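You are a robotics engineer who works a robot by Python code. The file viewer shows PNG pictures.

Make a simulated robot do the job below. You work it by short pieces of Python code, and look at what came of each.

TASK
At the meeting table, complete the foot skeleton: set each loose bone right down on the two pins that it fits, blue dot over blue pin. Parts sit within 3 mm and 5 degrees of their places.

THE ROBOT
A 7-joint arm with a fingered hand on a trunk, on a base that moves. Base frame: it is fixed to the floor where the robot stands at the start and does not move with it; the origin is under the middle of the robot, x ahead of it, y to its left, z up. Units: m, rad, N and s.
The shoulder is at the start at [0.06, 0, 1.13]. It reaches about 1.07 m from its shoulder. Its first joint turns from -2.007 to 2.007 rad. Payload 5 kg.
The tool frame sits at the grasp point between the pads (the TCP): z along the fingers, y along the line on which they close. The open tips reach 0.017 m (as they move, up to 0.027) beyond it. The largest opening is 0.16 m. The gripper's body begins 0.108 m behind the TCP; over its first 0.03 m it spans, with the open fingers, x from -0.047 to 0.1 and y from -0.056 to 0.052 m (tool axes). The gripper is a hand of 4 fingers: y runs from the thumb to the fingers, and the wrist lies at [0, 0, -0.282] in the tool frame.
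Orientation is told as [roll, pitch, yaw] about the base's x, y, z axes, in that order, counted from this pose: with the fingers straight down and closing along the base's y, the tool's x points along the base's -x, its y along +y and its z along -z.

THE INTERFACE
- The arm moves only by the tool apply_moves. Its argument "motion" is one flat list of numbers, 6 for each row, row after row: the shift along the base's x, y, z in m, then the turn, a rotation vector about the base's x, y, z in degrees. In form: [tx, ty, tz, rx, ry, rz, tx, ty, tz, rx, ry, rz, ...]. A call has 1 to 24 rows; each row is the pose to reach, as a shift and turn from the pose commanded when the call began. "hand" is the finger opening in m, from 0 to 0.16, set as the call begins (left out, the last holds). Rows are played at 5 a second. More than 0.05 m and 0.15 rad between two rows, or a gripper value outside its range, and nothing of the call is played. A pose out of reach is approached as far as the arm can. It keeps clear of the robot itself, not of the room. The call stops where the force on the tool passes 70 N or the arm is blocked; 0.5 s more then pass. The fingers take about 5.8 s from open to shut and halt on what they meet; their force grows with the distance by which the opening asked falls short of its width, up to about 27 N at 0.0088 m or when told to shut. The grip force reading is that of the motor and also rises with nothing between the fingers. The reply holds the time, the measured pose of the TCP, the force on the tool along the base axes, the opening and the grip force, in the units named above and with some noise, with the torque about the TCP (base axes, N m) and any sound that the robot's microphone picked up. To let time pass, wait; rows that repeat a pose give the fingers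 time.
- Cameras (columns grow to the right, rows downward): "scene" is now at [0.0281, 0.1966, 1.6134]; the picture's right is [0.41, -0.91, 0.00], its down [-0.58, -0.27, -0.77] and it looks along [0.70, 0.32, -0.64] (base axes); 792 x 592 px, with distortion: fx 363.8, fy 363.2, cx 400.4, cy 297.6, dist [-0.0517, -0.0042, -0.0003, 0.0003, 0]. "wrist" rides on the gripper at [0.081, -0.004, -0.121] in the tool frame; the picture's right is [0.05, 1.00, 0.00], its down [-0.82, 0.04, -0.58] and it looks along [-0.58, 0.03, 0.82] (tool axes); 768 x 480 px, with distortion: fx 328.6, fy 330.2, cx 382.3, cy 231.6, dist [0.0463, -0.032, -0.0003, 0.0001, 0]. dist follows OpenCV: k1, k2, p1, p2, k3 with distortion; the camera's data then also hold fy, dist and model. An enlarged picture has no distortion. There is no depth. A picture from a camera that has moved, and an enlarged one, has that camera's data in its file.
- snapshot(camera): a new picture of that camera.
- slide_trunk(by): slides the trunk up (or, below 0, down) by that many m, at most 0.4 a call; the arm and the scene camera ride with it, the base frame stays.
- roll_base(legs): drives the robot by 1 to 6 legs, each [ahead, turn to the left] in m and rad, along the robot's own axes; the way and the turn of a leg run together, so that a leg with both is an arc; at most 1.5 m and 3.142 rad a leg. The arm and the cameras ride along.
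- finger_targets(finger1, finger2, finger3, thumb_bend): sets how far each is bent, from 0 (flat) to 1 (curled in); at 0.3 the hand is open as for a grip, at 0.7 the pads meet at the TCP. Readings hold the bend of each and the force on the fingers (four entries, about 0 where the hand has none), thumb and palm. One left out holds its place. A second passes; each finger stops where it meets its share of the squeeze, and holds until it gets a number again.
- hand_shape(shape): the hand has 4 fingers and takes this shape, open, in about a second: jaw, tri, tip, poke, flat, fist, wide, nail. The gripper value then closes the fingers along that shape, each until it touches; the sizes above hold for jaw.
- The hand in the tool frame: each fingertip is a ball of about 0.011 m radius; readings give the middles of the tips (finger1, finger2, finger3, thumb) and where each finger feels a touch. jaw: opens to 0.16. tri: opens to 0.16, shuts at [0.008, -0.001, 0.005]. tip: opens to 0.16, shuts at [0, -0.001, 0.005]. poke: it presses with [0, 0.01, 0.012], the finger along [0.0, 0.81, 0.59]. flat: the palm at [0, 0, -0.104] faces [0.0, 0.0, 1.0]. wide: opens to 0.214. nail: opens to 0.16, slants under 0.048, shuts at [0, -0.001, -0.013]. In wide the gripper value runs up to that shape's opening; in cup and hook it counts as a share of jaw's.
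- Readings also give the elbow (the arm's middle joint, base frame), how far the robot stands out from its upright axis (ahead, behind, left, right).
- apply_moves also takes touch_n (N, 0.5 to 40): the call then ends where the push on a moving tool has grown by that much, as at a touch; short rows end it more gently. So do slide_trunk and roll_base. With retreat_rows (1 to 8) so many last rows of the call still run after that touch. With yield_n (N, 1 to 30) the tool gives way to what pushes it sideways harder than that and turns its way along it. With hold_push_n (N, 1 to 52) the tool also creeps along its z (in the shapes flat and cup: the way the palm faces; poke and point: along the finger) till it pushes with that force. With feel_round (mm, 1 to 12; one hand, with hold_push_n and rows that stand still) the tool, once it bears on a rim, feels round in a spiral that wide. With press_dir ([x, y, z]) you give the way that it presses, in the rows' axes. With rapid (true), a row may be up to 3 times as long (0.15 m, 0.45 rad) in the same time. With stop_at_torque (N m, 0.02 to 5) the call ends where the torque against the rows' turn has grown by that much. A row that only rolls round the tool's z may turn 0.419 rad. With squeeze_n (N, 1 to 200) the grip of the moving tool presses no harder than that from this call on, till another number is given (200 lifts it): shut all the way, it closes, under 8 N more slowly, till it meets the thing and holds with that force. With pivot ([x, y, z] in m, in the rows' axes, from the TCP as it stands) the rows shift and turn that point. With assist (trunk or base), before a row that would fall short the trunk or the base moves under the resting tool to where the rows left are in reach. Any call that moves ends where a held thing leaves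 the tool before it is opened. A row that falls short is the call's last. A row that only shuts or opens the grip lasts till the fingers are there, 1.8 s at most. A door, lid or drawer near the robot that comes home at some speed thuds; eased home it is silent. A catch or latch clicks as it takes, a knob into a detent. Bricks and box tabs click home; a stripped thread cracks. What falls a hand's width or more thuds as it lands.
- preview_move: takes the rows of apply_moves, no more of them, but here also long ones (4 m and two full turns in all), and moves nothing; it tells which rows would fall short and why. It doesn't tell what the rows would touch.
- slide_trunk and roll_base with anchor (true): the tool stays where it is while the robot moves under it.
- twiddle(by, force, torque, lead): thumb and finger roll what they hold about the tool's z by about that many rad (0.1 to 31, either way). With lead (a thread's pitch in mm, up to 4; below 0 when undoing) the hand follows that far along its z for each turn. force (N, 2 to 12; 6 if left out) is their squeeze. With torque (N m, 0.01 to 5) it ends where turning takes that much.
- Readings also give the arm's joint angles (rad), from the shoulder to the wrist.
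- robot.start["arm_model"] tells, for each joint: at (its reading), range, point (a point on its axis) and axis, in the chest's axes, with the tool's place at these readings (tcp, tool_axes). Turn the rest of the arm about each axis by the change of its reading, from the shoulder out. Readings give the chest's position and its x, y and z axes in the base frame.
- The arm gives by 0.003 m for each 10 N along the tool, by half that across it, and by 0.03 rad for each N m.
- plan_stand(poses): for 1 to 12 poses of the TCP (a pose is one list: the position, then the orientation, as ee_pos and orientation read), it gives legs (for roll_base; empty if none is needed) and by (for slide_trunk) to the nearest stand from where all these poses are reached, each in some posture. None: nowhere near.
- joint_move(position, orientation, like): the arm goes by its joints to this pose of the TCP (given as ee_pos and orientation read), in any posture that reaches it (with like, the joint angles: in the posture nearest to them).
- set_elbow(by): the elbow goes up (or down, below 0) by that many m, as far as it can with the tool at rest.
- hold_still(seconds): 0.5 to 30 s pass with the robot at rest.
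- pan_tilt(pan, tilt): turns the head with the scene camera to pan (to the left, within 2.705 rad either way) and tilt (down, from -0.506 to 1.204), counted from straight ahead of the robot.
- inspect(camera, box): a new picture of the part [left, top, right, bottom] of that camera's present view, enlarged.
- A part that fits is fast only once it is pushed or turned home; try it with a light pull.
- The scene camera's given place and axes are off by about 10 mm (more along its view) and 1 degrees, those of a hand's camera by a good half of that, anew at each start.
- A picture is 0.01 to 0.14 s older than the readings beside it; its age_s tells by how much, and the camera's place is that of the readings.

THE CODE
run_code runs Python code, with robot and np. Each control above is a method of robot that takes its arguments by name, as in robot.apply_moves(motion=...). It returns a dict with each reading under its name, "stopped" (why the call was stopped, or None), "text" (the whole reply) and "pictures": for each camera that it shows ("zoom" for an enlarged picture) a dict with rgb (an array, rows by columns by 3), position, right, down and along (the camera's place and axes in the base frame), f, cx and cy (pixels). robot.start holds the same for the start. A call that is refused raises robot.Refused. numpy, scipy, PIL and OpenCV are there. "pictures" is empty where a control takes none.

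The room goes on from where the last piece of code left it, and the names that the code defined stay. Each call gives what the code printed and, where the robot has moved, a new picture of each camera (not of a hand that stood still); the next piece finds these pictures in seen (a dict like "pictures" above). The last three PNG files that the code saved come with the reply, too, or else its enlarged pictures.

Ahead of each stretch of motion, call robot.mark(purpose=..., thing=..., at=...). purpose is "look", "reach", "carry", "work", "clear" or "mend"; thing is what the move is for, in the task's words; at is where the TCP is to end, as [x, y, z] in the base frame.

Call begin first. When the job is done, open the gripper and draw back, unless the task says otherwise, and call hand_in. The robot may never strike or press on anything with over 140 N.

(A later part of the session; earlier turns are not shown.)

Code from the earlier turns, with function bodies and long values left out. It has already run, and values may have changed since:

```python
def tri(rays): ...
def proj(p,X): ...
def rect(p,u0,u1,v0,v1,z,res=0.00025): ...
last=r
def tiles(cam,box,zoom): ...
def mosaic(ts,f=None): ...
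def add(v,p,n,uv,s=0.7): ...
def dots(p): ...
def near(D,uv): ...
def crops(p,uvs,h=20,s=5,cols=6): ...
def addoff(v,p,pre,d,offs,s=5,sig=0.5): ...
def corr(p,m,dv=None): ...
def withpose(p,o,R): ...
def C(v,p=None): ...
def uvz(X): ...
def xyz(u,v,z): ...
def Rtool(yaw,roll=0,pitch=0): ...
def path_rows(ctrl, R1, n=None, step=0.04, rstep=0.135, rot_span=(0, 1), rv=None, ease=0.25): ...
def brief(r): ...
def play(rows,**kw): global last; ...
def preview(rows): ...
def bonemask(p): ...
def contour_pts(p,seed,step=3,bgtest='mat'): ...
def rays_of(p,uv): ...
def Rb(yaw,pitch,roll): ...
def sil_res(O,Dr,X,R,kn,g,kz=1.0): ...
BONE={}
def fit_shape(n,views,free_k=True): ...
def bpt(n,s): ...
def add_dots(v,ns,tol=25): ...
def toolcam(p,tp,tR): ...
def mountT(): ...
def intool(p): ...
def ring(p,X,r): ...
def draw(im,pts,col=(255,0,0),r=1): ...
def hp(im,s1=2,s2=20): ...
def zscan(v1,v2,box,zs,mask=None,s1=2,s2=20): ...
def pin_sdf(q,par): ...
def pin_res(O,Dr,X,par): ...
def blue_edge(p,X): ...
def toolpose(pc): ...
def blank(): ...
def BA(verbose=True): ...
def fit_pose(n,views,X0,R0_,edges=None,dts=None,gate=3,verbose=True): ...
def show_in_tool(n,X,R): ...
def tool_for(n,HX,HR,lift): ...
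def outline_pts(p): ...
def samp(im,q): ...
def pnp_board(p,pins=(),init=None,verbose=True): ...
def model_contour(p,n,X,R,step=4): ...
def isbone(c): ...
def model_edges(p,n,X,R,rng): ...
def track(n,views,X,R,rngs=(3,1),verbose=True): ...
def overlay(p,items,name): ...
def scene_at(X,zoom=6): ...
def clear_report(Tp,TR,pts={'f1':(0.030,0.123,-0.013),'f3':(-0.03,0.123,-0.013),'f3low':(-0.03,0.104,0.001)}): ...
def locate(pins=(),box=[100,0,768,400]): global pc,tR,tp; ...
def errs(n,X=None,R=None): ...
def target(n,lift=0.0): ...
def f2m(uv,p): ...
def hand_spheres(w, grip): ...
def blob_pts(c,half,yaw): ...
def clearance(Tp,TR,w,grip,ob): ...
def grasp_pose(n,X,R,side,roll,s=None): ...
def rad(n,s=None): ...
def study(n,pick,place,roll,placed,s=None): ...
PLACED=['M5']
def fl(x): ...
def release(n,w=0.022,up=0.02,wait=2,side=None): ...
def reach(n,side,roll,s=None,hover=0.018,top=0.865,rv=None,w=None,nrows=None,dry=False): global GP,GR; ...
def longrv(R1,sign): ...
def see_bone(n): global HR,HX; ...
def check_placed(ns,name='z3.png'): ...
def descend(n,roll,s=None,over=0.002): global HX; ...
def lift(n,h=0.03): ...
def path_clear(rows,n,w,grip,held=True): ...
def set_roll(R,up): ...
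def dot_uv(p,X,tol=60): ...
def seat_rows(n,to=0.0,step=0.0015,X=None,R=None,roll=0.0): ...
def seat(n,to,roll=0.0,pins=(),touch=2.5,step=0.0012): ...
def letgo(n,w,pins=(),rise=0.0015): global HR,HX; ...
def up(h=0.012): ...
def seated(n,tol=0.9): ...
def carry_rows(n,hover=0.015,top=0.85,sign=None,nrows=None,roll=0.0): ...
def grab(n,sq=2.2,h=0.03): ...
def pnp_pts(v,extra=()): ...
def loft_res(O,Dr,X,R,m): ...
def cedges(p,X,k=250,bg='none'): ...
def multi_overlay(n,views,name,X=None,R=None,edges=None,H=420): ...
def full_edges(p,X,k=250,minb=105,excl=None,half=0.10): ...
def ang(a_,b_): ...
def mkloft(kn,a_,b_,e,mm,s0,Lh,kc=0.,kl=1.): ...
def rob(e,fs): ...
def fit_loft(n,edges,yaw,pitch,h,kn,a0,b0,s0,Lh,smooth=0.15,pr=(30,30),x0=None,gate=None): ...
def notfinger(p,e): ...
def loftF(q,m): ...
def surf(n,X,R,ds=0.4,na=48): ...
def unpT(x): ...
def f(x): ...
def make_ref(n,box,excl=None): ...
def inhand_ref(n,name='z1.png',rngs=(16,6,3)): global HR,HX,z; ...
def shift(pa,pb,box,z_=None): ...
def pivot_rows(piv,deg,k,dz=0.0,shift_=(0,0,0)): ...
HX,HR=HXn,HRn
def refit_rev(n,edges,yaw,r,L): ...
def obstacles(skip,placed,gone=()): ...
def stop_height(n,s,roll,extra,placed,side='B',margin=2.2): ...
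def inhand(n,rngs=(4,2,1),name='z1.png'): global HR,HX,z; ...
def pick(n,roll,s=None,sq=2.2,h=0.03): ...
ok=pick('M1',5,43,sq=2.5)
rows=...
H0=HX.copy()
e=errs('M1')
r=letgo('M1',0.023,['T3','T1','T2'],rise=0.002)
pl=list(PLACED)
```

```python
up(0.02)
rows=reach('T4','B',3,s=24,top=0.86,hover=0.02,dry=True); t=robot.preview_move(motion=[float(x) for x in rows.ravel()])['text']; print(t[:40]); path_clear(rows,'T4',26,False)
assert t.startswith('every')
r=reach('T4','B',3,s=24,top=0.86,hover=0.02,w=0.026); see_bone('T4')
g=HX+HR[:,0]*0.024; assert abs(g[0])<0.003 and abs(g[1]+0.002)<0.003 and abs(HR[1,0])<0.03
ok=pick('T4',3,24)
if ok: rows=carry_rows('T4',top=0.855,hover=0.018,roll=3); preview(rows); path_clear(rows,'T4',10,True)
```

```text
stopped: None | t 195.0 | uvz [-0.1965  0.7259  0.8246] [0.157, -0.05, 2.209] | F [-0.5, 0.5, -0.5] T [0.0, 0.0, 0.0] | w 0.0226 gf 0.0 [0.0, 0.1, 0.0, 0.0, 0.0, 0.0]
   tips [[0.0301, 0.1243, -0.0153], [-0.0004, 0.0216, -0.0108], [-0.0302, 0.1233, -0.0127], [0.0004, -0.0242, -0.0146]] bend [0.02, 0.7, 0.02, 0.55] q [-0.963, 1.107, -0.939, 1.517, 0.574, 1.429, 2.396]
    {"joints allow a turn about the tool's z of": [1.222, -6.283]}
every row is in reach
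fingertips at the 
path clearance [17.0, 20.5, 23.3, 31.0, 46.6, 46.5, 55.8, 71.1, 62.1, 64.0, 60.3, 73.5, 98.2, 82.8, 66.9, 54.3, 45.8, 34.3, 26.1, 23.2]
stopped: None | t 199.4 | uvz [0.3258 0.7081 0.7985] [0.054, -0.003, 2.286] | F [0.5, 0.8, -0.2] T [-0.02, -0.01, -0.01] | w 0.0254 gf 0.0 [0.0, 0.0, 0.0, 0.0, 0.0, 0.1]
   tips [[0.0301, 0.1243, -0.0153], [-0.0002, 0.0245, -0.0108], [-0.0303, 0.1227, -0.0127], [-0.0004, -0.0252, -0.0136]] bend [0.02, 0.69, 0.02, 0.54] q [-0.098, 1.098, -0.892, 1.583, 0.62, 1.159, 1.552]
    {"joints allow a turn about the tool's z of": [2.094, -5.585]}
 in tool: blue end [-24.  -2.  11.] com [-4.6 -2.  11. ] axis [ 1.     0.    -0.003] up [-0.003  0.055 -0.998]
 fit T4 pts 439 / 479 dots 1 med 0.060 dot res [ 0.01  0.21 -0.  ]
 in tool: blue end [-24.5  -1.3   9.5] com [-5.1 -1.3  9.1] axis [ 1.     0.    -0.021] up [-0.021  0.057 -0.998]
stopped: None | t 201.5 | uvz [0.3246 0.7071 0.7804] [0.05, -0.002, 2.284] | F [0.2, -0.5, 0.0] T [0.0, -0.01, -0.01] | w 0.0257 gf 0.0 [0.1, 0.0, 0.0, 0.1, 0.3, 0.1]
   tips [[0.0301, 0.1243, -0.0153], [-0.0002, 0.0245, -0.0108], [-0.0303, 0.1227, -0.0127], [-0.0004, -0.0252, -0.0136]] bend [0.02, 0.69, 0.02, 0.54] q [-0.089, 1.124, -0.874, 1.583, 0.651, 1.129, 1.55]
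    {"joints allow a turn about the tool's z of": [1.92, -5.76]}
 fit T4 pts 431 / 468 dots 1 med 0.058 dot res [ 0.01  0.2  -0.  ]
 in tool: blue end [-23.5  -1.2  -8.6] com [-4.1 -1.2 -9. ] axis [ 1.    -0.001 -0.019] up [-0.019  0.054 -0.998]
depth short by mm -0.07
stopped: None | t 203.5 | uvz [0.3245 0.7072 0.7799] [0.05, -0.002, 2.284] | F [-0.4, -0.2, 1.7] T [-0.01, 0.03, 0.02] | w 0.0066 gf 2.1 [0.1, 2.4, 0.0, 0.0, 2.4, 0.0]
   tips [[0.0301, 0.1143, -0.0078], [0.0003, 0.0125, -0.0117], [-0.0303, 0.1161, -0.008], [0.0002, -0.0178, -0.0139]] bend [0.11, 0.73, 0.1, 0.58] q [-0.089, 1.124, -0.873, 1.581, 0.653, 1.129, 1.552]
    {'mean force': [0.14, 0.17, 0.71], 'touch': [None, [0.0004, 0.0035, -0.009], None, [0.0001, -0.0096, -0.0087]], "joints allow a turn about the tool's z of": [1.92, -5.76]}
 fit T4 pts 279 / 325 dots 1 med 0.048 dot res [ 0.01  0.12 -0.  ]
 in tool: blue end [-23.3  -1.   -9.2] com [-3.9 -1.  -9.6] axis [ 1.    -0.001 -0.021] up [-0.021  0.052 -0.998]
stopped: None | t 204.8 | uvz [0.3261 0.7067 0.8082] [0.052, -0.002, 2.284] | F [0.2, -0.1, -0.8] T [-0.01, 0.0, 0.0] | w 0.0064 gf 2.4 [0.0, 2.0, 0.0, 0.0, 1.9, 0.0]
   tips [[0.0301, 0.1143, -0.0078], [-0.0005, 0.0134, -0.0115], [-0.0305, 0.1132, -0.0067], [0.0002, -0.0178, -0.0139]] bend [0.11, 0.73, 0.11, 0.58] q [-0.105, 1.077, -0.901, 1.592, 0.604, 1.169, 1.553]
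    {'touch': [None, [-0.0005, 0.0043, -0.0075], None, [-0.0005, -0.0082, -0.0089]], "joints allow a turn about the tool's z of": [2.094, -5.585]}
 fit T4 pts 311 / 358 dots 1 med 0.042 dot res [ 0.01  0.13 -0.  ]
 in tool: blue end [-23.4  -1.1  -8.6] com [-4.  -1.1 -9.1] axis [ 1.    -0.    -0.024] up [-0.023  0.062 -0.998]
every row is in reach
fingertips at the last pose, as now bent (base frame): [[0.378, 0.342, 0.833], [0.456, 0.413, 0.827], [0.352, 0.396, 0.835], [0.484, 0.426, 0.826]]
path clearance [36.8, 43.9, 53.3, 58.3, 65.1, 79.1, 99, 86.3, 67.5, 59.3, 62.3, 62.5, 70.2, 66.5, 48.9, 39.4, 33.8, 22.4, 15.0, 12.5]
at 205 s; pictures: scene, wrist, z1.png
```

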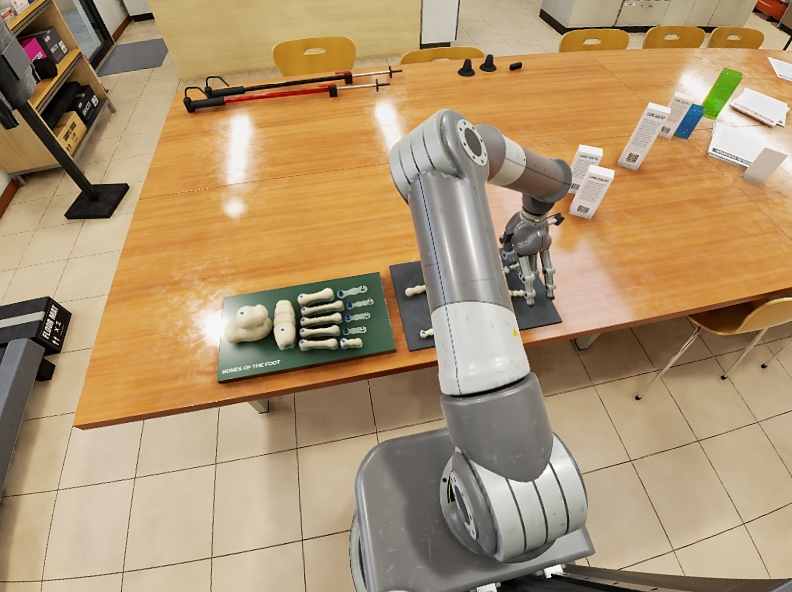

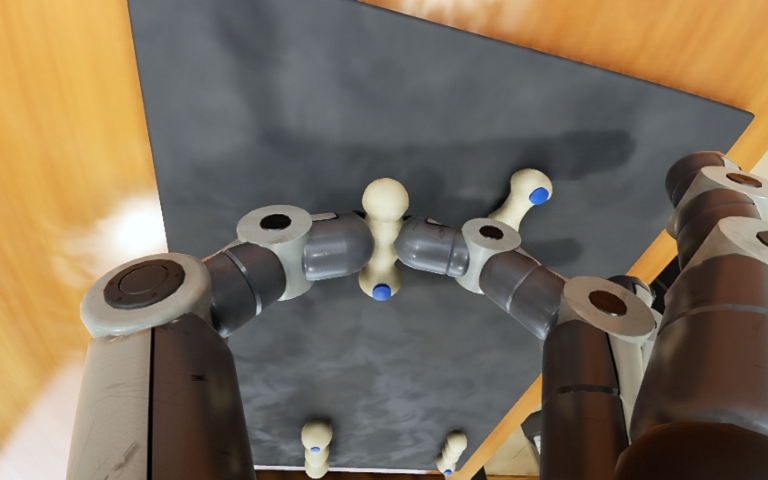

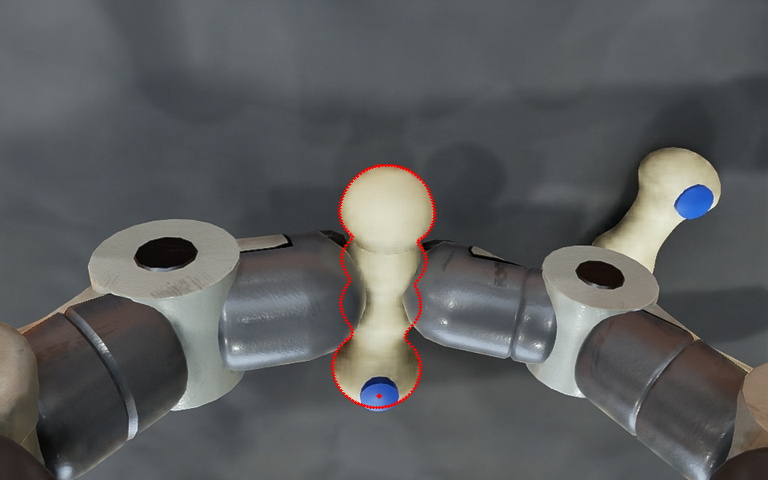

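```python
def carry_seat(n,rows,roll,pins,to=0.003):
    H0=HX.copy(); r=play(rows); inhand(n); locate(pins); e=errs(n)
    if not r['stopped'] and np.linalg.norm(HX-H0)<0.0015 and max(abs(e[0][:2]).max(),abs(e[1][:2]).max())<0.003: return seat(n,to,roll=roll,pins=pins)
r=carry_seat('T4',rows,3,['T1','T2'])
```

```text
stopped: None | t 209.0 | uvz [-0.1183  0.6158  0.8127] [0.111, -0.023, 2.02] | F [-0.3, 0.0, -0.1] T [-0.01, 0.01, 0.03] | w 0.0057 gf 1.9 [0.0, 2.1, 0.0, 0.0, 2.4, 0.1]
   tips [[0.0301, 0.1143, -0.0078], [0.0006, 0.0124, -0.013], [-0.0305, 0.1132, -0.0067], [-0.0001, -0.0182, -0.0127]] bend [0.11, 0.74, 0.11, 0.58] q [-1.138, 0.969, -1.025, 2.039, 0.801, 1.161, 2.361]
    {'touch': [None, [0.0009, 0.004, -0.0078], None, [0.0009, -0.0083, -0.0084]], "joints allow a turn about the tool's z of": [1.222, -6.283]}
 fit T4 pts 240 / 370 dots 1 med 0.045 dot res [ 0.01  0.34 -0.01]
 in tool: blue end [-23.7  -1.6  -8.4] com [-4.3 -1.6 -8.6] axis [ 1.     0.001 -0.012] up [-0.012  0.022 -1.   ]
 pnp: edges 122 pins ['T2'] med 0.106 dx [-0.59  0.5  -0.21] dr [-0.     -0.0019  0.0012]
 tool [-0.1196  0.6164  0.813 ] [ 0.111  -0.0227  2.0202] true-cmd [ 0.7  1.3 -0.8] [ 0.0006 -0.003   0.0041]
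 hole err mm: blue [-0.38 -0.31 16.92] silver [-0.38 -0.2  16.5 ] rot deg [-5.1  0.6  0.2]
path clearance [11.9, 10.4, 9.4, 8.4, 7.4, 6.4, 5.4, 4.4, 3.3, 2.3, 1.4, 0.4]
!! stopped; planned end [-0.1184  0.6154  0.8001]
stopped: stopped in row 11: the force on the tool changed by as much as was asked; the commanded pose now lies on the row's line, as far along as the tool got | t 211.8 | uvz [-0.1183  0.6164  0.8039] [0.08, -0.014, 2.013] | F [-0.1, 0.5, 0.3] T [-0.04, 0.01, -0.04] | w 0.0053 gf 2.4 [0.0, 3.1, 0.0, 0.0, 2.2, 0.0]
   tips [[0.0301, 0.1143, -0.0078], [0.0006, 0.0124, -0.013], [-0.0305, 0.1132, -0.0067], [-0.0001, -0.0182, -0.0127]] bend [0.11, 0.74, 0.11, 0.58] q [-1.155, 0.988, -1.021, 2.056, 0.857, 1.114, 2.367]
    {'touch': [None, [0.0003, 0.0035, -0.008], None, [0.0002, -0.0083, -0.0095]], "joints allow a turn about the tool's z of": [1.222, -6.283], 'stopped in row 11': "the force on the tool changed by as much as was asked; the commanded pose now lies on the row's line, as far along as the tool got"}
 fit T4 pts 279 / 334 dots 1 med 0.052 dot res [ 0.01  0.22 -0.  ]
 in tool: blue end [-23.4  -1.6  -8.3] com [-4.  -1.7 -8.8] axis [ 1.    -0.001 -0.025] up [-0.025  0.008 -1.   ]
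 pnp: edges 98 pins ['T2'] med 0.087 dx [-0.06  1.14  0.55] dr [0.0002 0.0013 0.0003]
 tool [-0.119   0.6169  0.8028] [ 0.0797 -0.0139  2.0122] true-cmd [1.  1.2 2.6] [-0.0003  0.0027 -0.0028]
 hole err mm: blue [0.5  0.27 6.46] silver [0.5  0.15 6.9 ] rot deg [-4.1 -0.6 -0.2]
at 212 s; pictures: scene, wrist, z1.png
```

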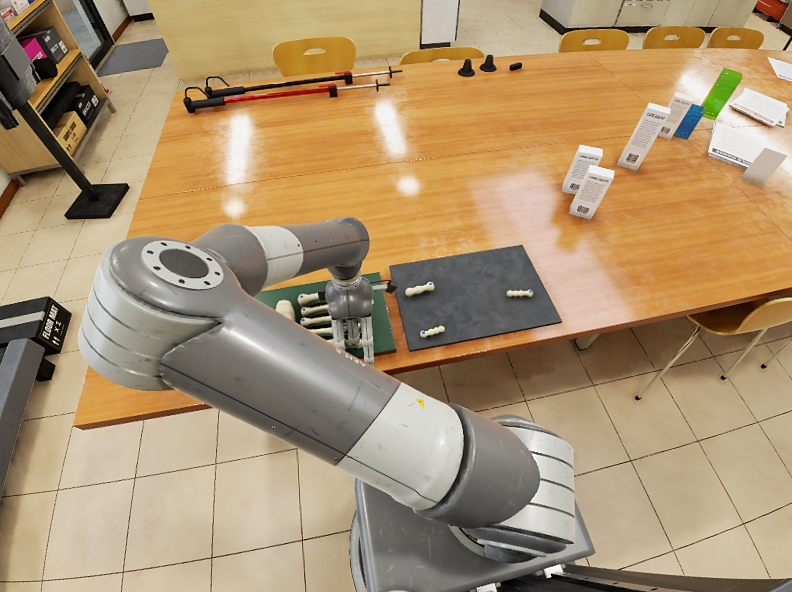

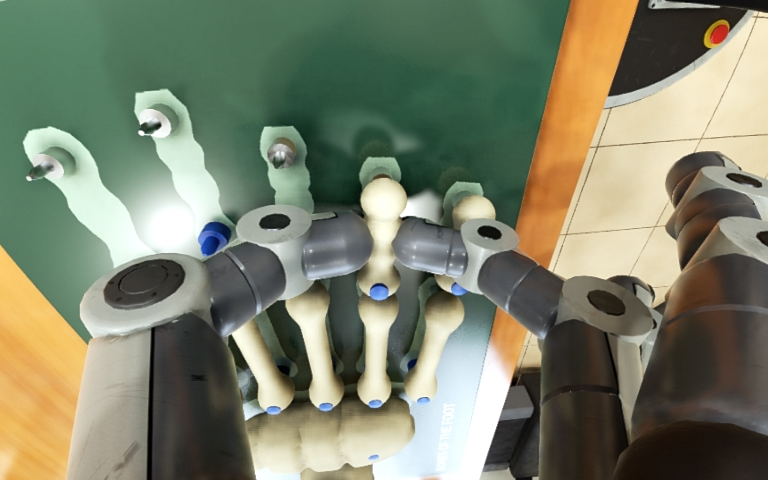

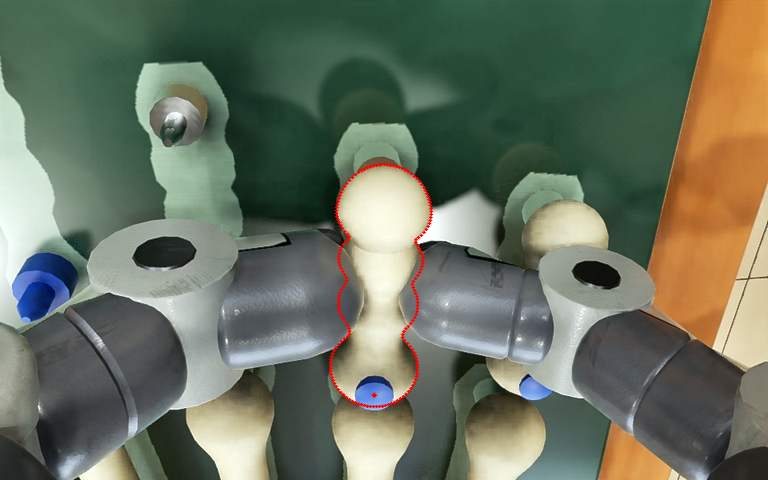

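```python
r=letgo('T4',0.017,['T1','T2'],rise=0.0015)
print(seated('T4'))
```

```text
stopped: None | t 213.5 | uvz [-0.118   0.616   0.8039] [0.08, -0.013, 2.013] | F [1.1, 0.4, 0.9] T [-0.01, 0.03, 0.03] | w 0.0164 gf 0.1 [0.2, 0.3, 0.0, 0.0, 0.1, 0.0]
   tips [[0.0298, 0.1151, -0.0088], [0.0003, 0.0185, -0.0113], [-0.0296, 0.116, -0.0078], [-0.0001, -0.0219, -0.0124]] bend [0.1, 0.71, 0.1, 0.56] q [-1.157, 0.986, -1.023, 2.056, 0.855, 1.114, 2.368]
    {"joints allow a turn about the tool's z of": [1.222, -6.283]}
 pnp: edges 110 pins ['T2'] med 0.094 dx [-0.79  1.73  0.64] dr [-0.0006  0.0006 -0.0014]
 tool [-0.1189  0.6169  0.8039] [ 0.0801 -0.0124  2.0122] true-cmd [ 1.1  1.3 -1.3] [-0.0018  0.0025 -0.0028]
 fit T4 pts 359 / 440 dots 1 med 0.065 dot res [ 0.01  0.18 -0.  ]
 in tool: blue end [-22.9  -1.4  -1.1] com [-3.5 -1.6 -1.6] axis [ 1.    -0.012 -0.029] up [-0.028  0.084 -0.996]
 hole err mm: blue [0.96 0.04 0.22] silver [0.95 0.38 0.84] rot deg [ 0.2 -0.9  0.5]
False
at 214 s; pictures: scene, wrist, z1.png
```

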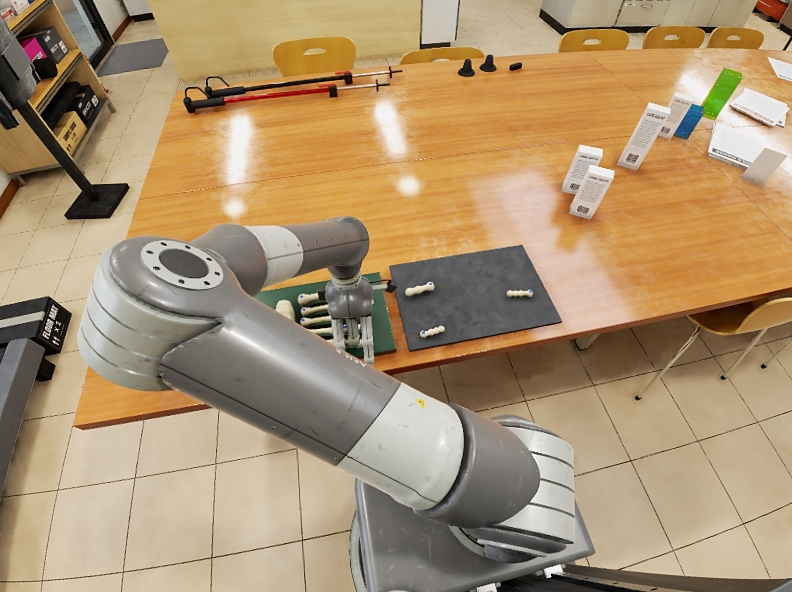

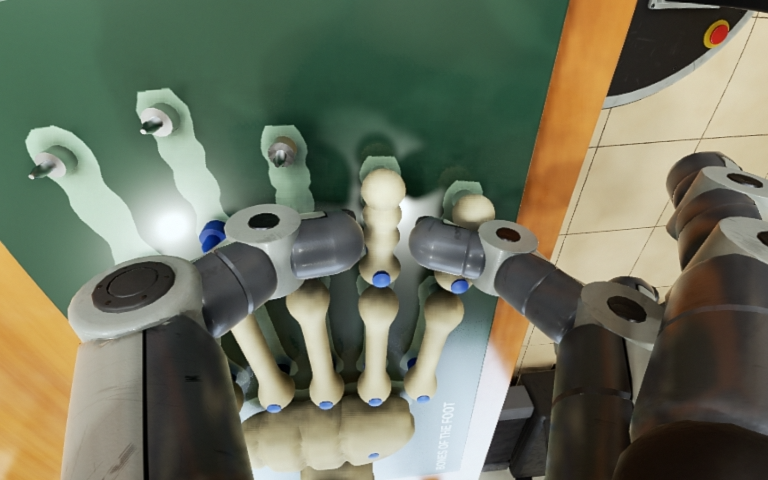

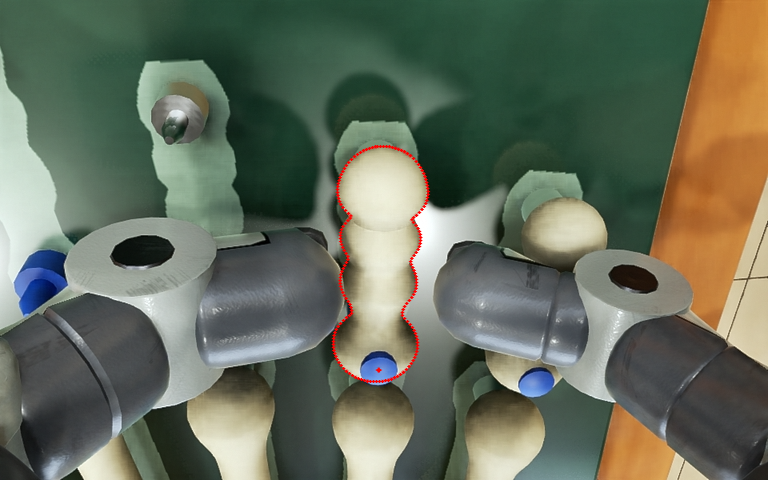

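```python
import inspect as _i
print(PLACED)
print({k:(BONE[k].keys() if hasattr(BONE[k],'keys') else BONE[k]) for k in ['T3']})
for k in ['T1','T2','T3']:
    print(k, {a:(np.round(b,4) if isinstance(b,(np.ndarray,float)) and np.size(b)<12 else '...') for a,b in BONE[k].items()})
```

```text
['M5', 'M4', 'T5', 'M3', 'TAL', 'TAR', 'M2', 'M1']
{'T3': dict_keys(['X', 'R', 'kn', 'g', 'kz', 'h', 'ends', 'com', 'ang', 'hb'])}
T1 {'X': array([0.6591, 0.2872, 0.7889]), 'R': array([[-0.6142, -0.789 ,  0.0145],
       [ 0.7892, -0.6141,  0.0122],
       [-0.0007,  0.0189,  0.9998]]), 'kn': '...', 'g': '...', 'kz': np.float64(1.0), 'h': np.float64(11.9853), 'ends': '...', 'com': np.float64(28.4613), 'ang': array([2.2321, 0.0007, 0.0189]), 'hb': np.float64(0.0089)}
T2 {'X': array([0.7264, 0.0323, 0.7869]), 'R': array([[-0.3565, -0.9343,  0.0059],
       [ 0.9343, -0.3565,  0.0092],
       [-0.0065,  0.0088,  0.9999]]), 'kn': '...', 'g': '...', 'kz': np.float64(1.0), 'h': np.float64(8.9302), 'ends': '...', 'com': np.float64(26.0022), 'ang': array([1.9353, 0.0065, 0.0088]), 'hb': np.float64(0.0067)}
T3 {'X': array([0.5157, 0.2616, 0.7868]), 'R': array([[ 0.6008,  0.7987,  0.0328],
       [-0.7994,  0.6004,  0.0206],
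       [-0.0032, -0.0386,  0.9993]]), 'kn': '...', 'g': '...', 'kz': np.float64(1.0), 'h': np.float64(8.6586), 'ends': '...', 'com': np.float64(22.8873), 'ang': array([-0.9263,  0.0032, -0.0386]), 'hb': np.float64(0.0068)}
at 214 s; pictures: none, as the robot has not moved
```

```python
PLACED.append('T4'); up(0.02)
rows=reach('T3','B',3.5,s=27,top=0.86,hover=0.02,dry=True); print(len(rows)); print(np.round(rows,3)); preview(rows); path_clear(rows,'T3',26,False)
```

```text
stopped: None | t 214.4 | uvz [-0.1186  0.6152  0.8244] [0.079, -0.013, 2.013] | F [-0.1, 0.7, 0.7] T [0.0, -0.01, 0.01] | w 0.0167 gf 0.1 [0.1, 0.1, 0.0, 0.1, 0.0, 0.0]
   tips [[0.0297, 0.124, -0.014], [0.0003, 0.0185, -0.0113], [-0.0296, 0.1208, -0.0115], [0.0002, -0.0208, -0.0142]] bend [0.03, 0.71, 0.04, 0.56] q [-1.178, 0.949, -1.059, 2.063, 0.805, 1.138, 2.384]
    {"joints allow a turn about the tool's z of": [1.222, -6.283]}
9
[[ 0.    -0.001  0.007 -0.005 -0.038  0.376]
 [ 0.005 -0.014  0.022 -0.027 -0.199  1.94 ]
 [ 0.016 -0.045  0.03  -0.049 -0.36   3.514]
 [ 0.029 -0.081  0.032 -0.071 -0.521  5.087]
 [ 0.042 -0.116  0.03  -0.093 -0.682  6.661]
 [ 0.054 -0.151  0.023 -0.116 -0.843  8.234]
 [ 0.062 -0.174  0.    -0.138 -1.004  9.808]
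 [ 0.064 -0.179 -0.02  -0.159 -1.156 11.295]
 [ 0.064 -0.179 -0.027 -0.161 -1.173 11.465]]
every row is in reach
fingertips at the last pose, as now bent (base frame): [[0.451, 0.141, 0.819], [0.516, 0.228, 0.81], [0.418, 0.191, 0.816], [0.549, 0.252, 0.81]]
path clearance [25.2, 37.6, 51.1, 73.3, 88.8, 82.8, 74.2, 62.9, 58.7]
at 214 s; pictures: scene, wrist
```

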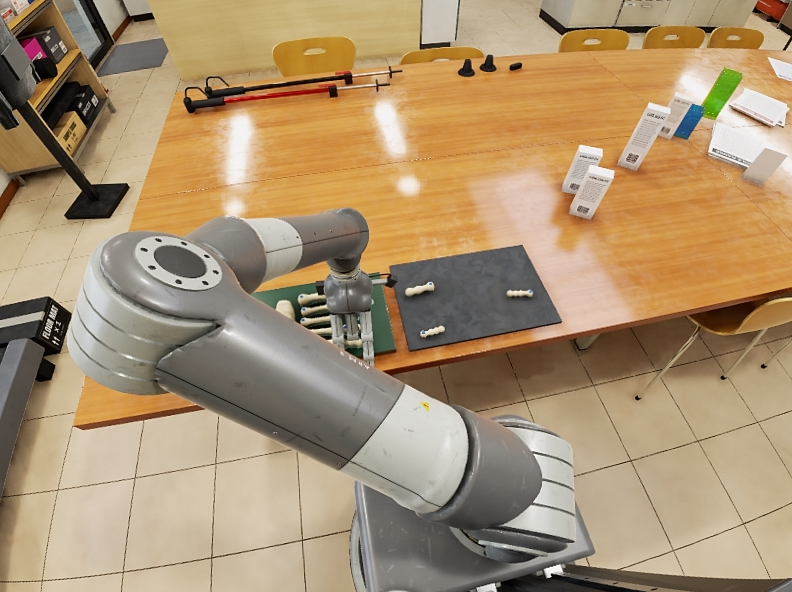

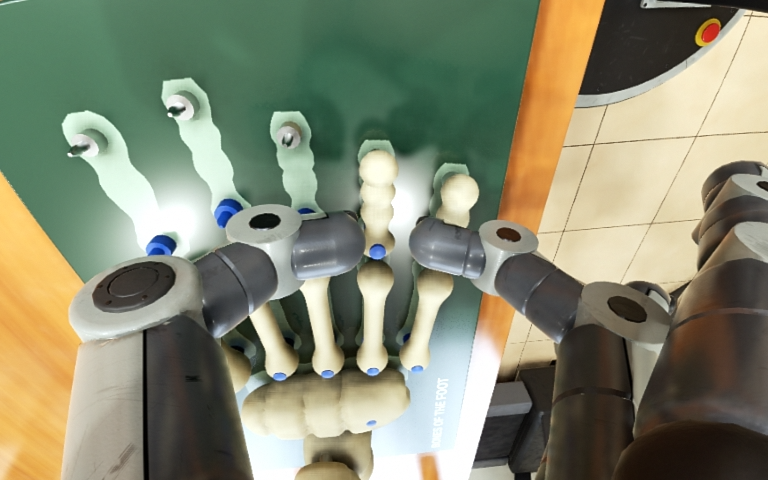

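```python
r=reach('T3','B',3.5,s=27,top=0.86,hover=0.02,w=0.026); see_bone('T3')
```

```text
stopped: None | t 216.6 | uvz [0.0681 0.5775 0.798 ] [0.064, -0.004, 2.219] | F [0.2, 0.0, 0.8] T [-0.03, -0.01, 0.0] | w 0.0255 gf 0.0 [0.0, 0.0, 0.0, 0.1, 0.0, 0.0]
   tips [[0.0298, 0.1246, -0.0148], [0.0006, 0.0233, -0.0123], [-0.0306, 0.1231, -0.0127], [-0.0005, -0.026, -0.0139]] bend [0.01, 0.69, 0.02, 0.54] q [-0.775, 0.869, -0.967, 2.253, 0.908, 0.888, 1.768]
    {"joints allow a turn about the tool's z of": [1.745, -6.283]}
 in tool: blue end [-27.   -2.2  11.1] com [-4.1 -2.2 11.1] axis [ 1.    -0.     0.003] up [ 0.003  0.022 -1.   ]
 fit T3 pts 502 / 513 dots 1 med 0.043 dot res [-0.01 -0.23  0.  ]
 in tool: blue end [-26.9  -1.8  10.2] com [-4.  -1.8  9.9] axis [ 1.     0.003 -0.014] up [-0.014  0.076 -0.997]
at 217 s; pictures: scene, wrist, z1.png
```

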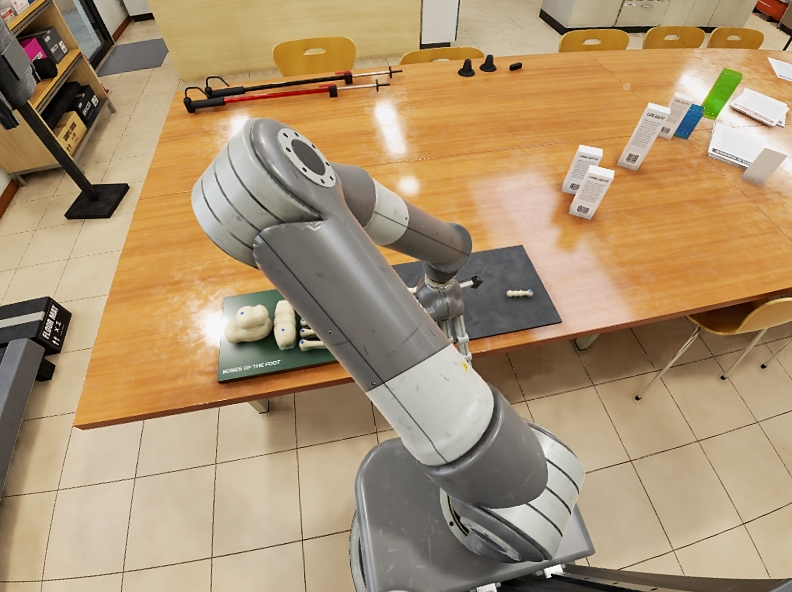

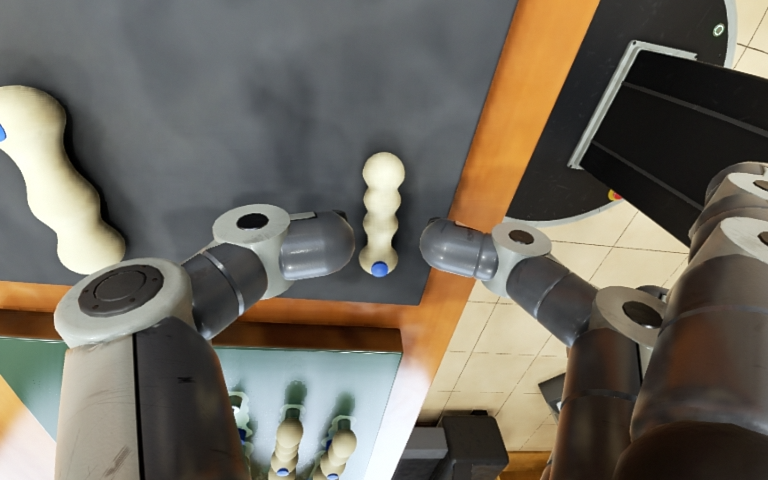

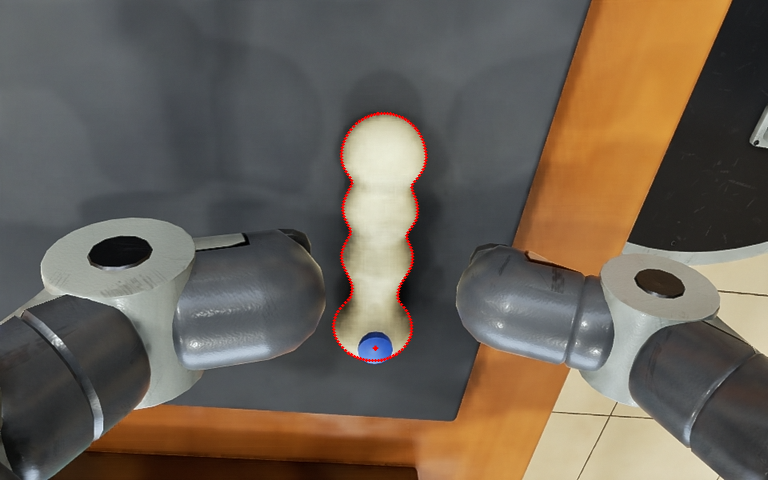

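```python
ok=pick('T3',3.5,27); print(ok)
if ok:
    rows=carry_rows('T3',top=0.855,hover=0.018,roll=3); print(len(rows)); preview(rows); path_clear(rows,'T3',last['gripper_width']*1000,True)
```

```text
!! stopped; planned end [0.0686 0.5776 0.7774]
stopped: stopped in row 10: the force on the tool changed by as much as was asked; the commanded pose now lies on the row's line, as far along as the tool got | t 219.2 | uvz [0.0704 0.578  0.7792] [0.063, -0.004, 2.216] | F [-0.4, -0.5, 2.1] T [0.04, -0.07, -0.01] | w 0.0261 gf 0.0 [0.1, 0.0, 0.1, 0.0, 1.7, 0.1]
   tips [[0.0298, 0.1246, -0.0148], [0.0006, 0.0233, -0.0123], [-0.0306, 0.1231, -0.0127], [-0.0005, -0.026, -0.0139]] bend [0.01, 0.69, 0.02, 0.54] q [-0.745, 0.902, -0.923, 2.248, 0.972, 0.86, 1.738]
    {'touch': [None, None, None, [0.0002, -0.0262, -0.0014]], "joints allow a turn about the tool's z of": [1.571, -6.283], 'stopped in row 10': "the force on the tool changed by as much as was asked; the commanded pose now lies on the row's line, as far along as the tool got"}
 fit T3 pts 528 / 538 dots 1 med 0.041 dot res [-0.01 -0.23  0.  ]
 in tool: blue end [-27.   -1.   -8.4] com [-4.2 -0.9 -8.7] axis [ 1.     0.001 -0.012] up [-0.012  0.066 -0.998]
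depth short by mm 0.09
stopped: None | t 221.1 | uvz [0.0704 0.5782 0.7792] [0.063, -0.005, 2.217] | F [1.0, -0.6, 1.4] T [0.01, -0.01, 0.03] | w 0.0061 gf 2.2 [0.0, 2.0, 0.0, 0.1, 2.7, 0.0]
   tips [[0.0301, 0.115, -0.0069], [-0.0002, 0.0124, -0.0122], [-0.0295, 0.1158, -0.0076], [0.0001, -0.0181, -0.0142]] bend [0.1, 0.74, 0.1, 0.58] q [-0.745, 0.902, -0.923, 2.246, 0.972, 0.86, 1.738]
    {'mean force': [0.25, 0.24, 1.19], 'touch': [None, [-0.0002, 0.0036, -0.0096], None, [-0.0002, -0.0093, -0.0084]], "joints allow a turn about the tool's z of": [1.571, -6.283]}
 fit T3 pts 352 / 421 dots 1 med 0.042 dot res [-0.01 -0.24  0.  ]
 in tool: blue end [-27.   -1.4  -8.5] com [-4.1 -1.4 -8.8] axis [ 1.    -0.001 -0.014] up [-0.014  0.069 -0.998]
stopped: None | t 222.3 | uvz [0.0692 0.5776 0.8079] [0.063, -0.005, 2.217] | F [-0.4, 0.2, -0.6] T [0.01, -0.01, -0.04] | w 0.0062 gf 2.1 [0.0, 1.8, 0.0, 0.0, 1.9, 0.0]
   tips [[0.0301, 0.115, -0.0069], [-0.0002, 0.0124, -0.0122], [-0.0298, 0.1157, -0.0063], [0.0001, -0.0181, -0.0142]] bend [0.1, 0.74, 0.1, 0.58] q [-0.794, 0.846, -0.993, 2.258, 0.873, 0.901, 1.785]
    {'touch': [None, [-0.0003, 0.0046, -0.0093], None, [-0.0006, -0.009, -0.009]], "joints allow a turn about the tool's z of": [1.745, -6.283]}
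 fit T3 pts 391 / 462 dots 1 med 0.037 dot res [-0.   -0.13  0.  ]
 in tool: blue end [-27.   -1.4  -8. ] com [-4.1 -1.5 -8.4] axis [ 1.    -0.001 -0.021] up [-0.021  0.047 -0.999]
True
10
every row is in reach
fingertips at the last pose, as now bent (base frame): [[0.421, 0.344, 0.831], [0.496, 0.421, 0.827], [0.391, 0.397, 0.833], [0.522, 0.435, 0.826]]
path clearance [76.8, 84.9, 87.2, 84.3, 80.4, 62.5, 47.5, 30.9, 17.6, 12.7]
at 222 s; pictures: scene, wrist, z1.png
```

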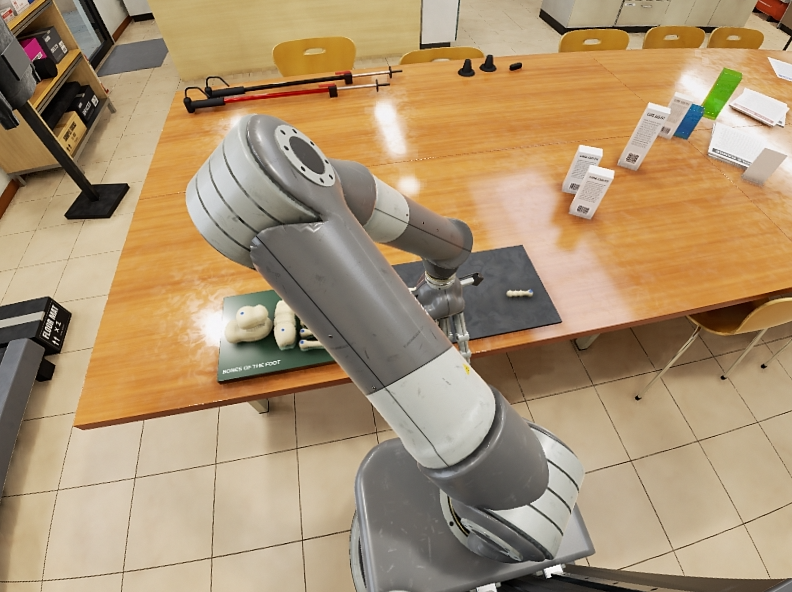

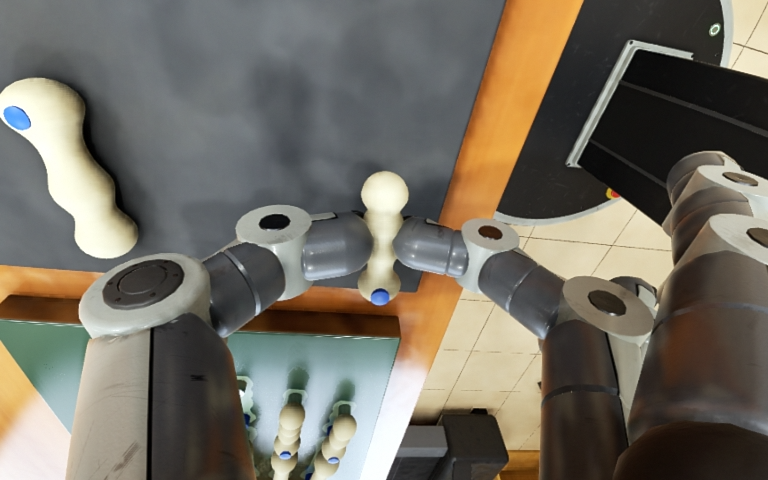

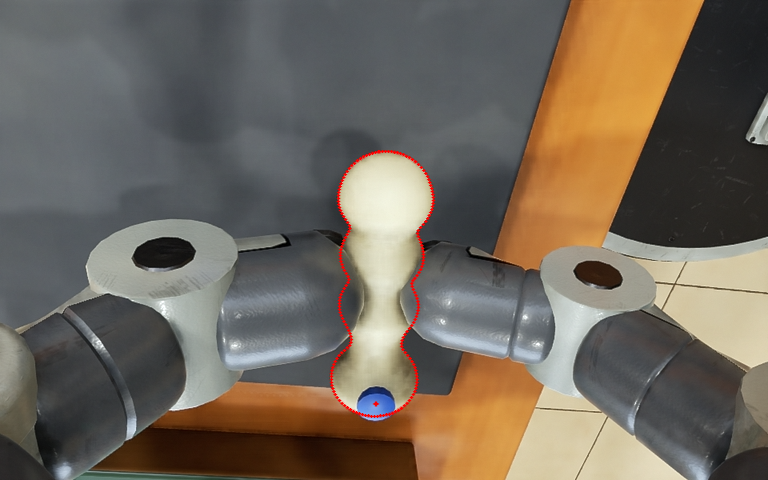

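```python
H0=HX.copy(); r=play(rows); inhand('T3'); locate(['T1','T2']); e=errs('T3'); print((HX-H0)*1000)
```

```text
stopped: None | t 224.7 | uvz [-0.1042  0.6523  0.8147] [0.1, -0.021, 2.082] | F [0.0, -1.1, -0.5] T [-0.02, -0.01, 0.03] | w 0.0062 gf 1.8 [0.1, 1.7, 0.0, 0.0, 1.8, 0.1]
   tips [[0.0301, 0.115, -0.0069], [-0.0002, 0.0124, -0.0122], [-0.0298, 0.1157, -0.0063], [0.0001, -0.0181, -0.0142]] bend [0.1, 0.74, 0.1, 0.58] q [-1.051, 0.995, -1.005, 1.939, 0.754, 1.182, 2.311]
    {'touch': [None, [0.0001, 0.0031, -0.0094], None, [-0.0005, -0.0072, -0.0094]], "joints allow a turn about the tool's z of": [1.222, -6.283]}
 fit T3 pts 323 / 396 dots 1 med 0.040 dot res [-0.01 -0.17  0.  ]
 in tool: blue end [-27.1  -1.5  -7.9] com [-4.2 -1.5 -8.3] axis [ 1.     0.    -0.017] up [-0.017  0.048 -0.999]
 pnp: edges 119 pins [] med 0.091 dx [ 0.64  1.08 -0.74] dr [0.0003 0.0009 0.0006]
 tool [-0.1058  0.6531  0.8128] [ 0.1017 -0.0202  2.0823] true-cmd [ 0.5  0.5 -1.6] [-0.0016  0.0017  0.0043]
 hole err mm: blue [ 0.4  -0.98 16.29] silver [ 0.4  -0.77 16.15] rot deg [-3.1  0.2  0.3]
[-0.1195 -0.0652  0.0591]
at 225 s; pictures: scene, wrist, z1.png
```

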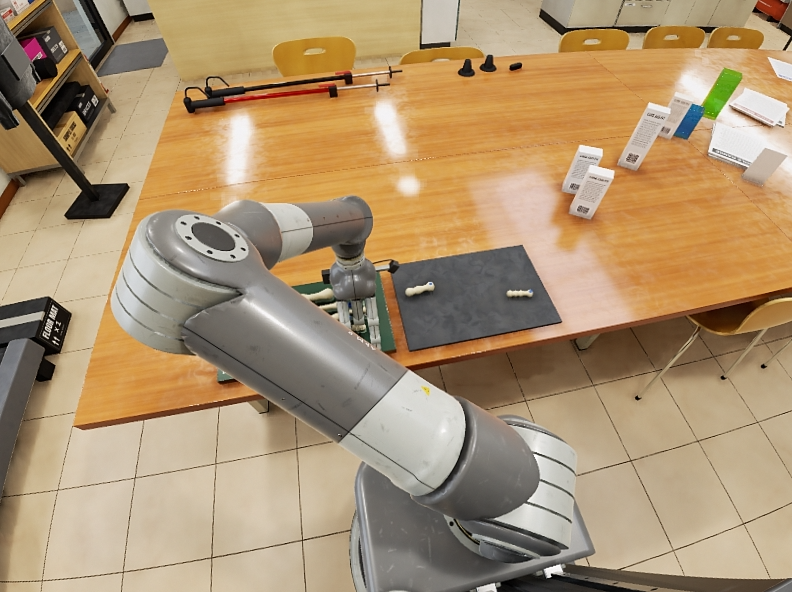

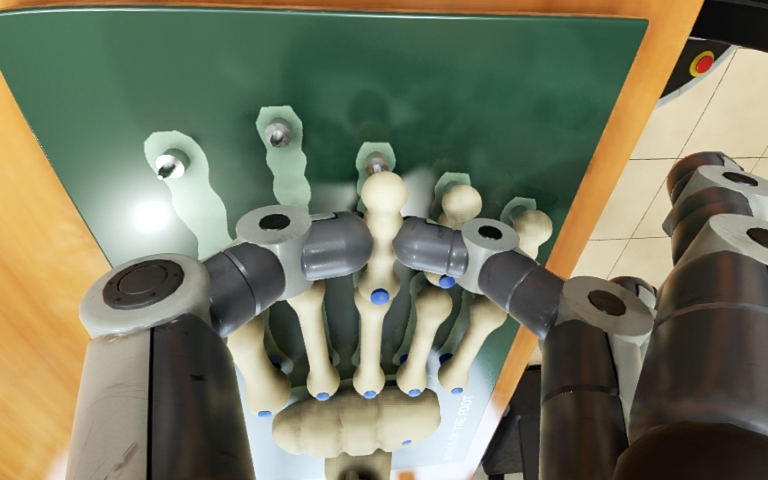

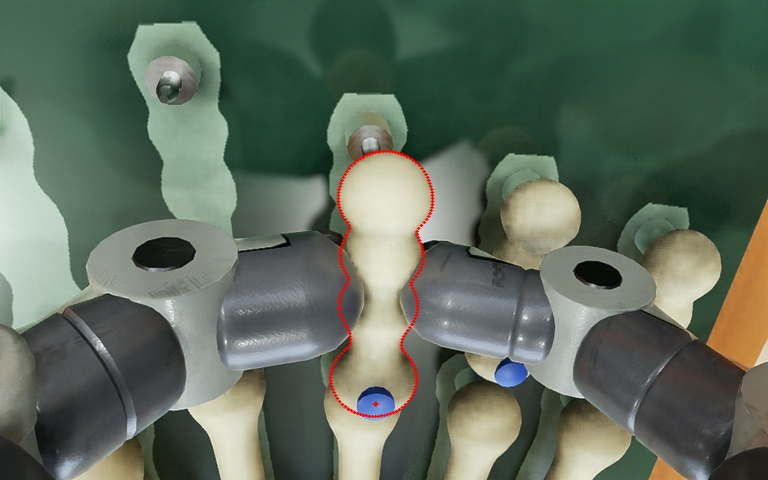

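```python
m=mosaic(tiles('wrist',[100,0,768,480],3)); pcm=pnp_board(m,[])
def dot_res(pcm,ns):
    for n in ns:
        X,R=target(n); D=X+R[:,2]*BONE[n]['h']/1000; dist=np.linalg.norm(D-pcm['position'])
        d=dot_uv(pcm,D,tol=3*pcm['f']/dist/1000)
        print(n, None if d is None else ((np.array(d)[:2]-proj(pcm,D[None])[0])*dist/pcm['f']*1000).round(2), d)
dot_res(pcm,['M1','M2','M3','M4','M5','T4','T5'])
```

```text
 pnp: edges 120 pins [] med 0.091 dx [ 0.65  1.1  -0.73] dr [0.0002 0.001  0.0005]
M1 [-0.02 -0.48] [ 497.3906 1267.25  ]
M2 [-0.44 -0.18] [ 670.0858 1216.1361]
M3 [0.24 0.18] [ 811.9769 1210.7392]
M4 [0.23 0.04] [ 945.1412 1205.0947]
M5 [0.33 0.18] [1072.782  1199.9602]
T4 [ 0.05 -0.3 ] [1043.4806  875.4793]
T5 None None
at 225 s; pictures: 762_zoom.png, 763_zoom.png, 764_zoom.png
```

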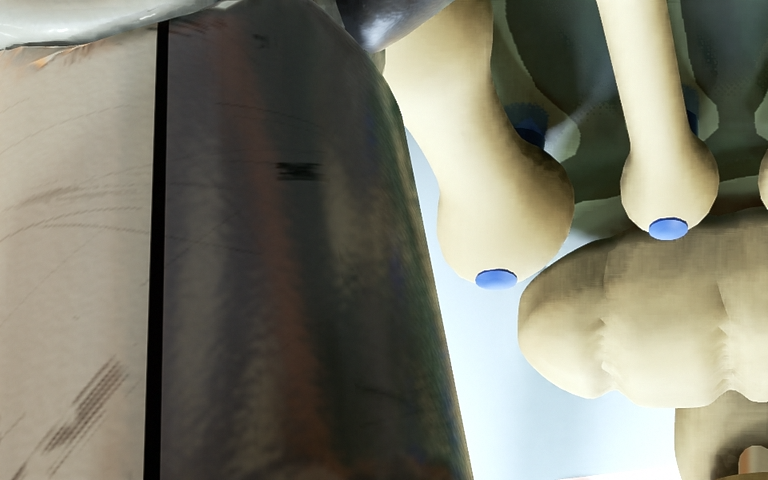

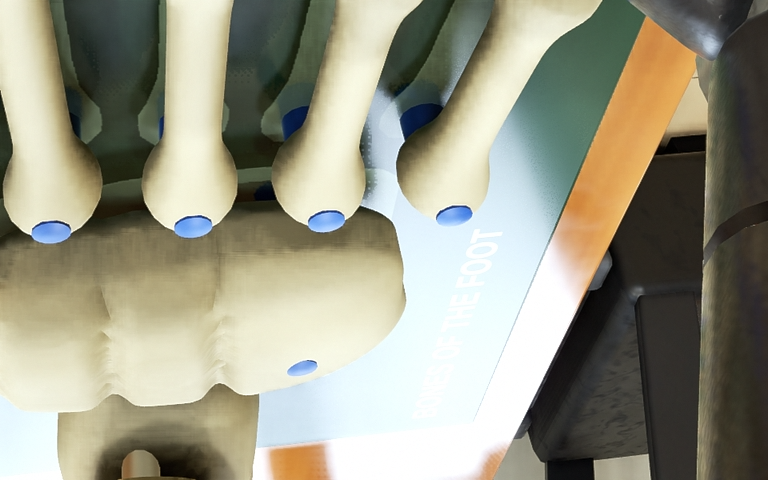

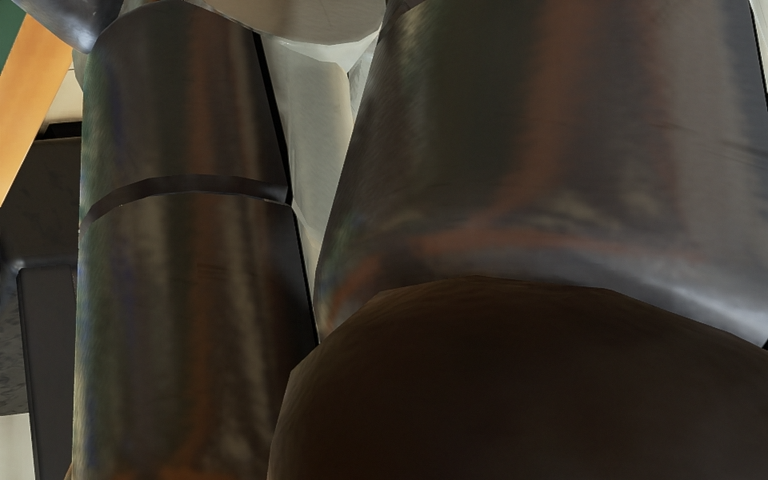

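```python
src=_i.getsource(pnp_board)
src=src.replace("        def f(x):\n","""        DL=[]
        for n in [k for k in PLACED if k in BONE and k not in ('TAL','TAR')]:
            X_,R_=target(n); D_=X_+R_[:,2]*BONE[n]['h']/1000; di=np.linalg.norm(D_-pc['position']); w_=dot_uv(pc,D_,tol=(rng+0.7)*pc['f']/di/1000)
            if w_ is not None: DL.append((D_,w_,di))
        def f(x):
""").replace("+[x[:3]*0.15","+[(proj(q,D_[None])[0]-w_)*di/q['f']*1000*0.8 for D_,w_,di in DL]+[x[:3]*0.15").replace("'pins',[n for n,_ in PE],","'pins',[n for n,_ in PE],'dots',len(DL),")
pnp_board_old=pnp_board; exec(src)
locate.__defaults__=((),[100,0,768,440])
locate(['T1','T2']); e=errs('T3')
print(stop_height('T3',27,2.8,3,PLACED),stop_height('T3',27,2.8,4,PLACED))
if max(abs(e[0][:2]).max(),abs(e[1][:2]).max())<0.002:
    r=seat('T3',0.003,roll=3,pins=['T1','T2'])
```

```text
pnp: edges 121 pins [] dots 6 med 0.093 dx [ 0.59  1.06 -0.72] dr [0.0005 0.0008 0.0003]
 tool [-0.1058  0.6531  0.8129] [ 0.1015 -0.0202  2.0821] true-cmd [ 0.5  0.5 -1.6] [-0.0014  0.0015  0.0041]
 hole err mm: blue [ 0.39 -0.99 16.31] silver [ 0.39 -0.8  16.17] rot deg [-3.   0.2  0.2]
{'thumb': (0.0, 'bT2'), 'spare': (0.0, 'T5'), 'finger': (5.5, 'T4')} {'thumb': (0.0, 'bT2'), 'spare': (0.0, 'T5'), 'finger': (5.0, 'T4')}
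path clearance [12.0, 11.2, 10.3, 9.4, 8.4, 7.4, 6.5, 5.6, 4.6, 3.7, 2.8, 1.9]
!! stopped; planned end [-0.106   0.6532  0.8013]
stopped: stopped in row 12: the force on the tool changed by as much as was asked; the commanded pose now lies on the row's line, as far along as the tool got | t 227.7 | uvz [-0.1056  0.6545  0.8032] [0.1, -0.021, 2.074] | F [0.5, -0.1, 1.5] T [0.01, 0.04, -0.01] | w 0.0063 gf 2.9 [0.0, 3.1, 0.1, 0.0, 1.8, 0.0]
   tips [[0.0301, 0.115, -0.0069], [-0.0002, 0.0124, -0.0122], [-0.0298, 0.1157, -0.0063], [0.0001, -0.0181, -0.0142]] bend [0.1, 0.74, 0.1, 0.58] q [-1.038, 1.016, -0.99, 1.93, 0.778, 1.171, 2.313]
    {'touch': [None, [-0.0003, 0.0041, -0.0084], None, [-0.0001, -0.0073, -0.0103]], "joints allow a turn about the tool's z of": [1.222, -6.283], 'stopped in row 12': "the force on the tool changed by as much as was asked; the commanded pose now lies on the row's line, as far along as the tool got"}
 fit T3 pts 310 / 390 dots 1 med 0.040 dot res [-0.01 -0.3   0.01]
 in tool: blue end [-27.   -1.3  -7.8] com [-4.1 -1.5 -8.3] axis [ 1.    -0.007 -0.024] up [-0.024  0.042 -0.999]
 pnp: edges 99 pins [] dots 6 med 0.080 dx [-0.51  0.31 -0.42] dr [-0.0005 -0.0004  0.0006]
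 tool [-0.1062  0.6546  0.8019] [ 0.1015 -0.0209  2.0735] true-cmd [1.1 0.9 0.7] [ 0.0016  0.0041 -0.0015]
 hole err mm: blue [0.1  0.51 5.29] silver [0.1  0.66 5.39] rot deg [-3.4 -0.1  0.2]
at 228 s; pictures: scene, wrist, z1.png
```

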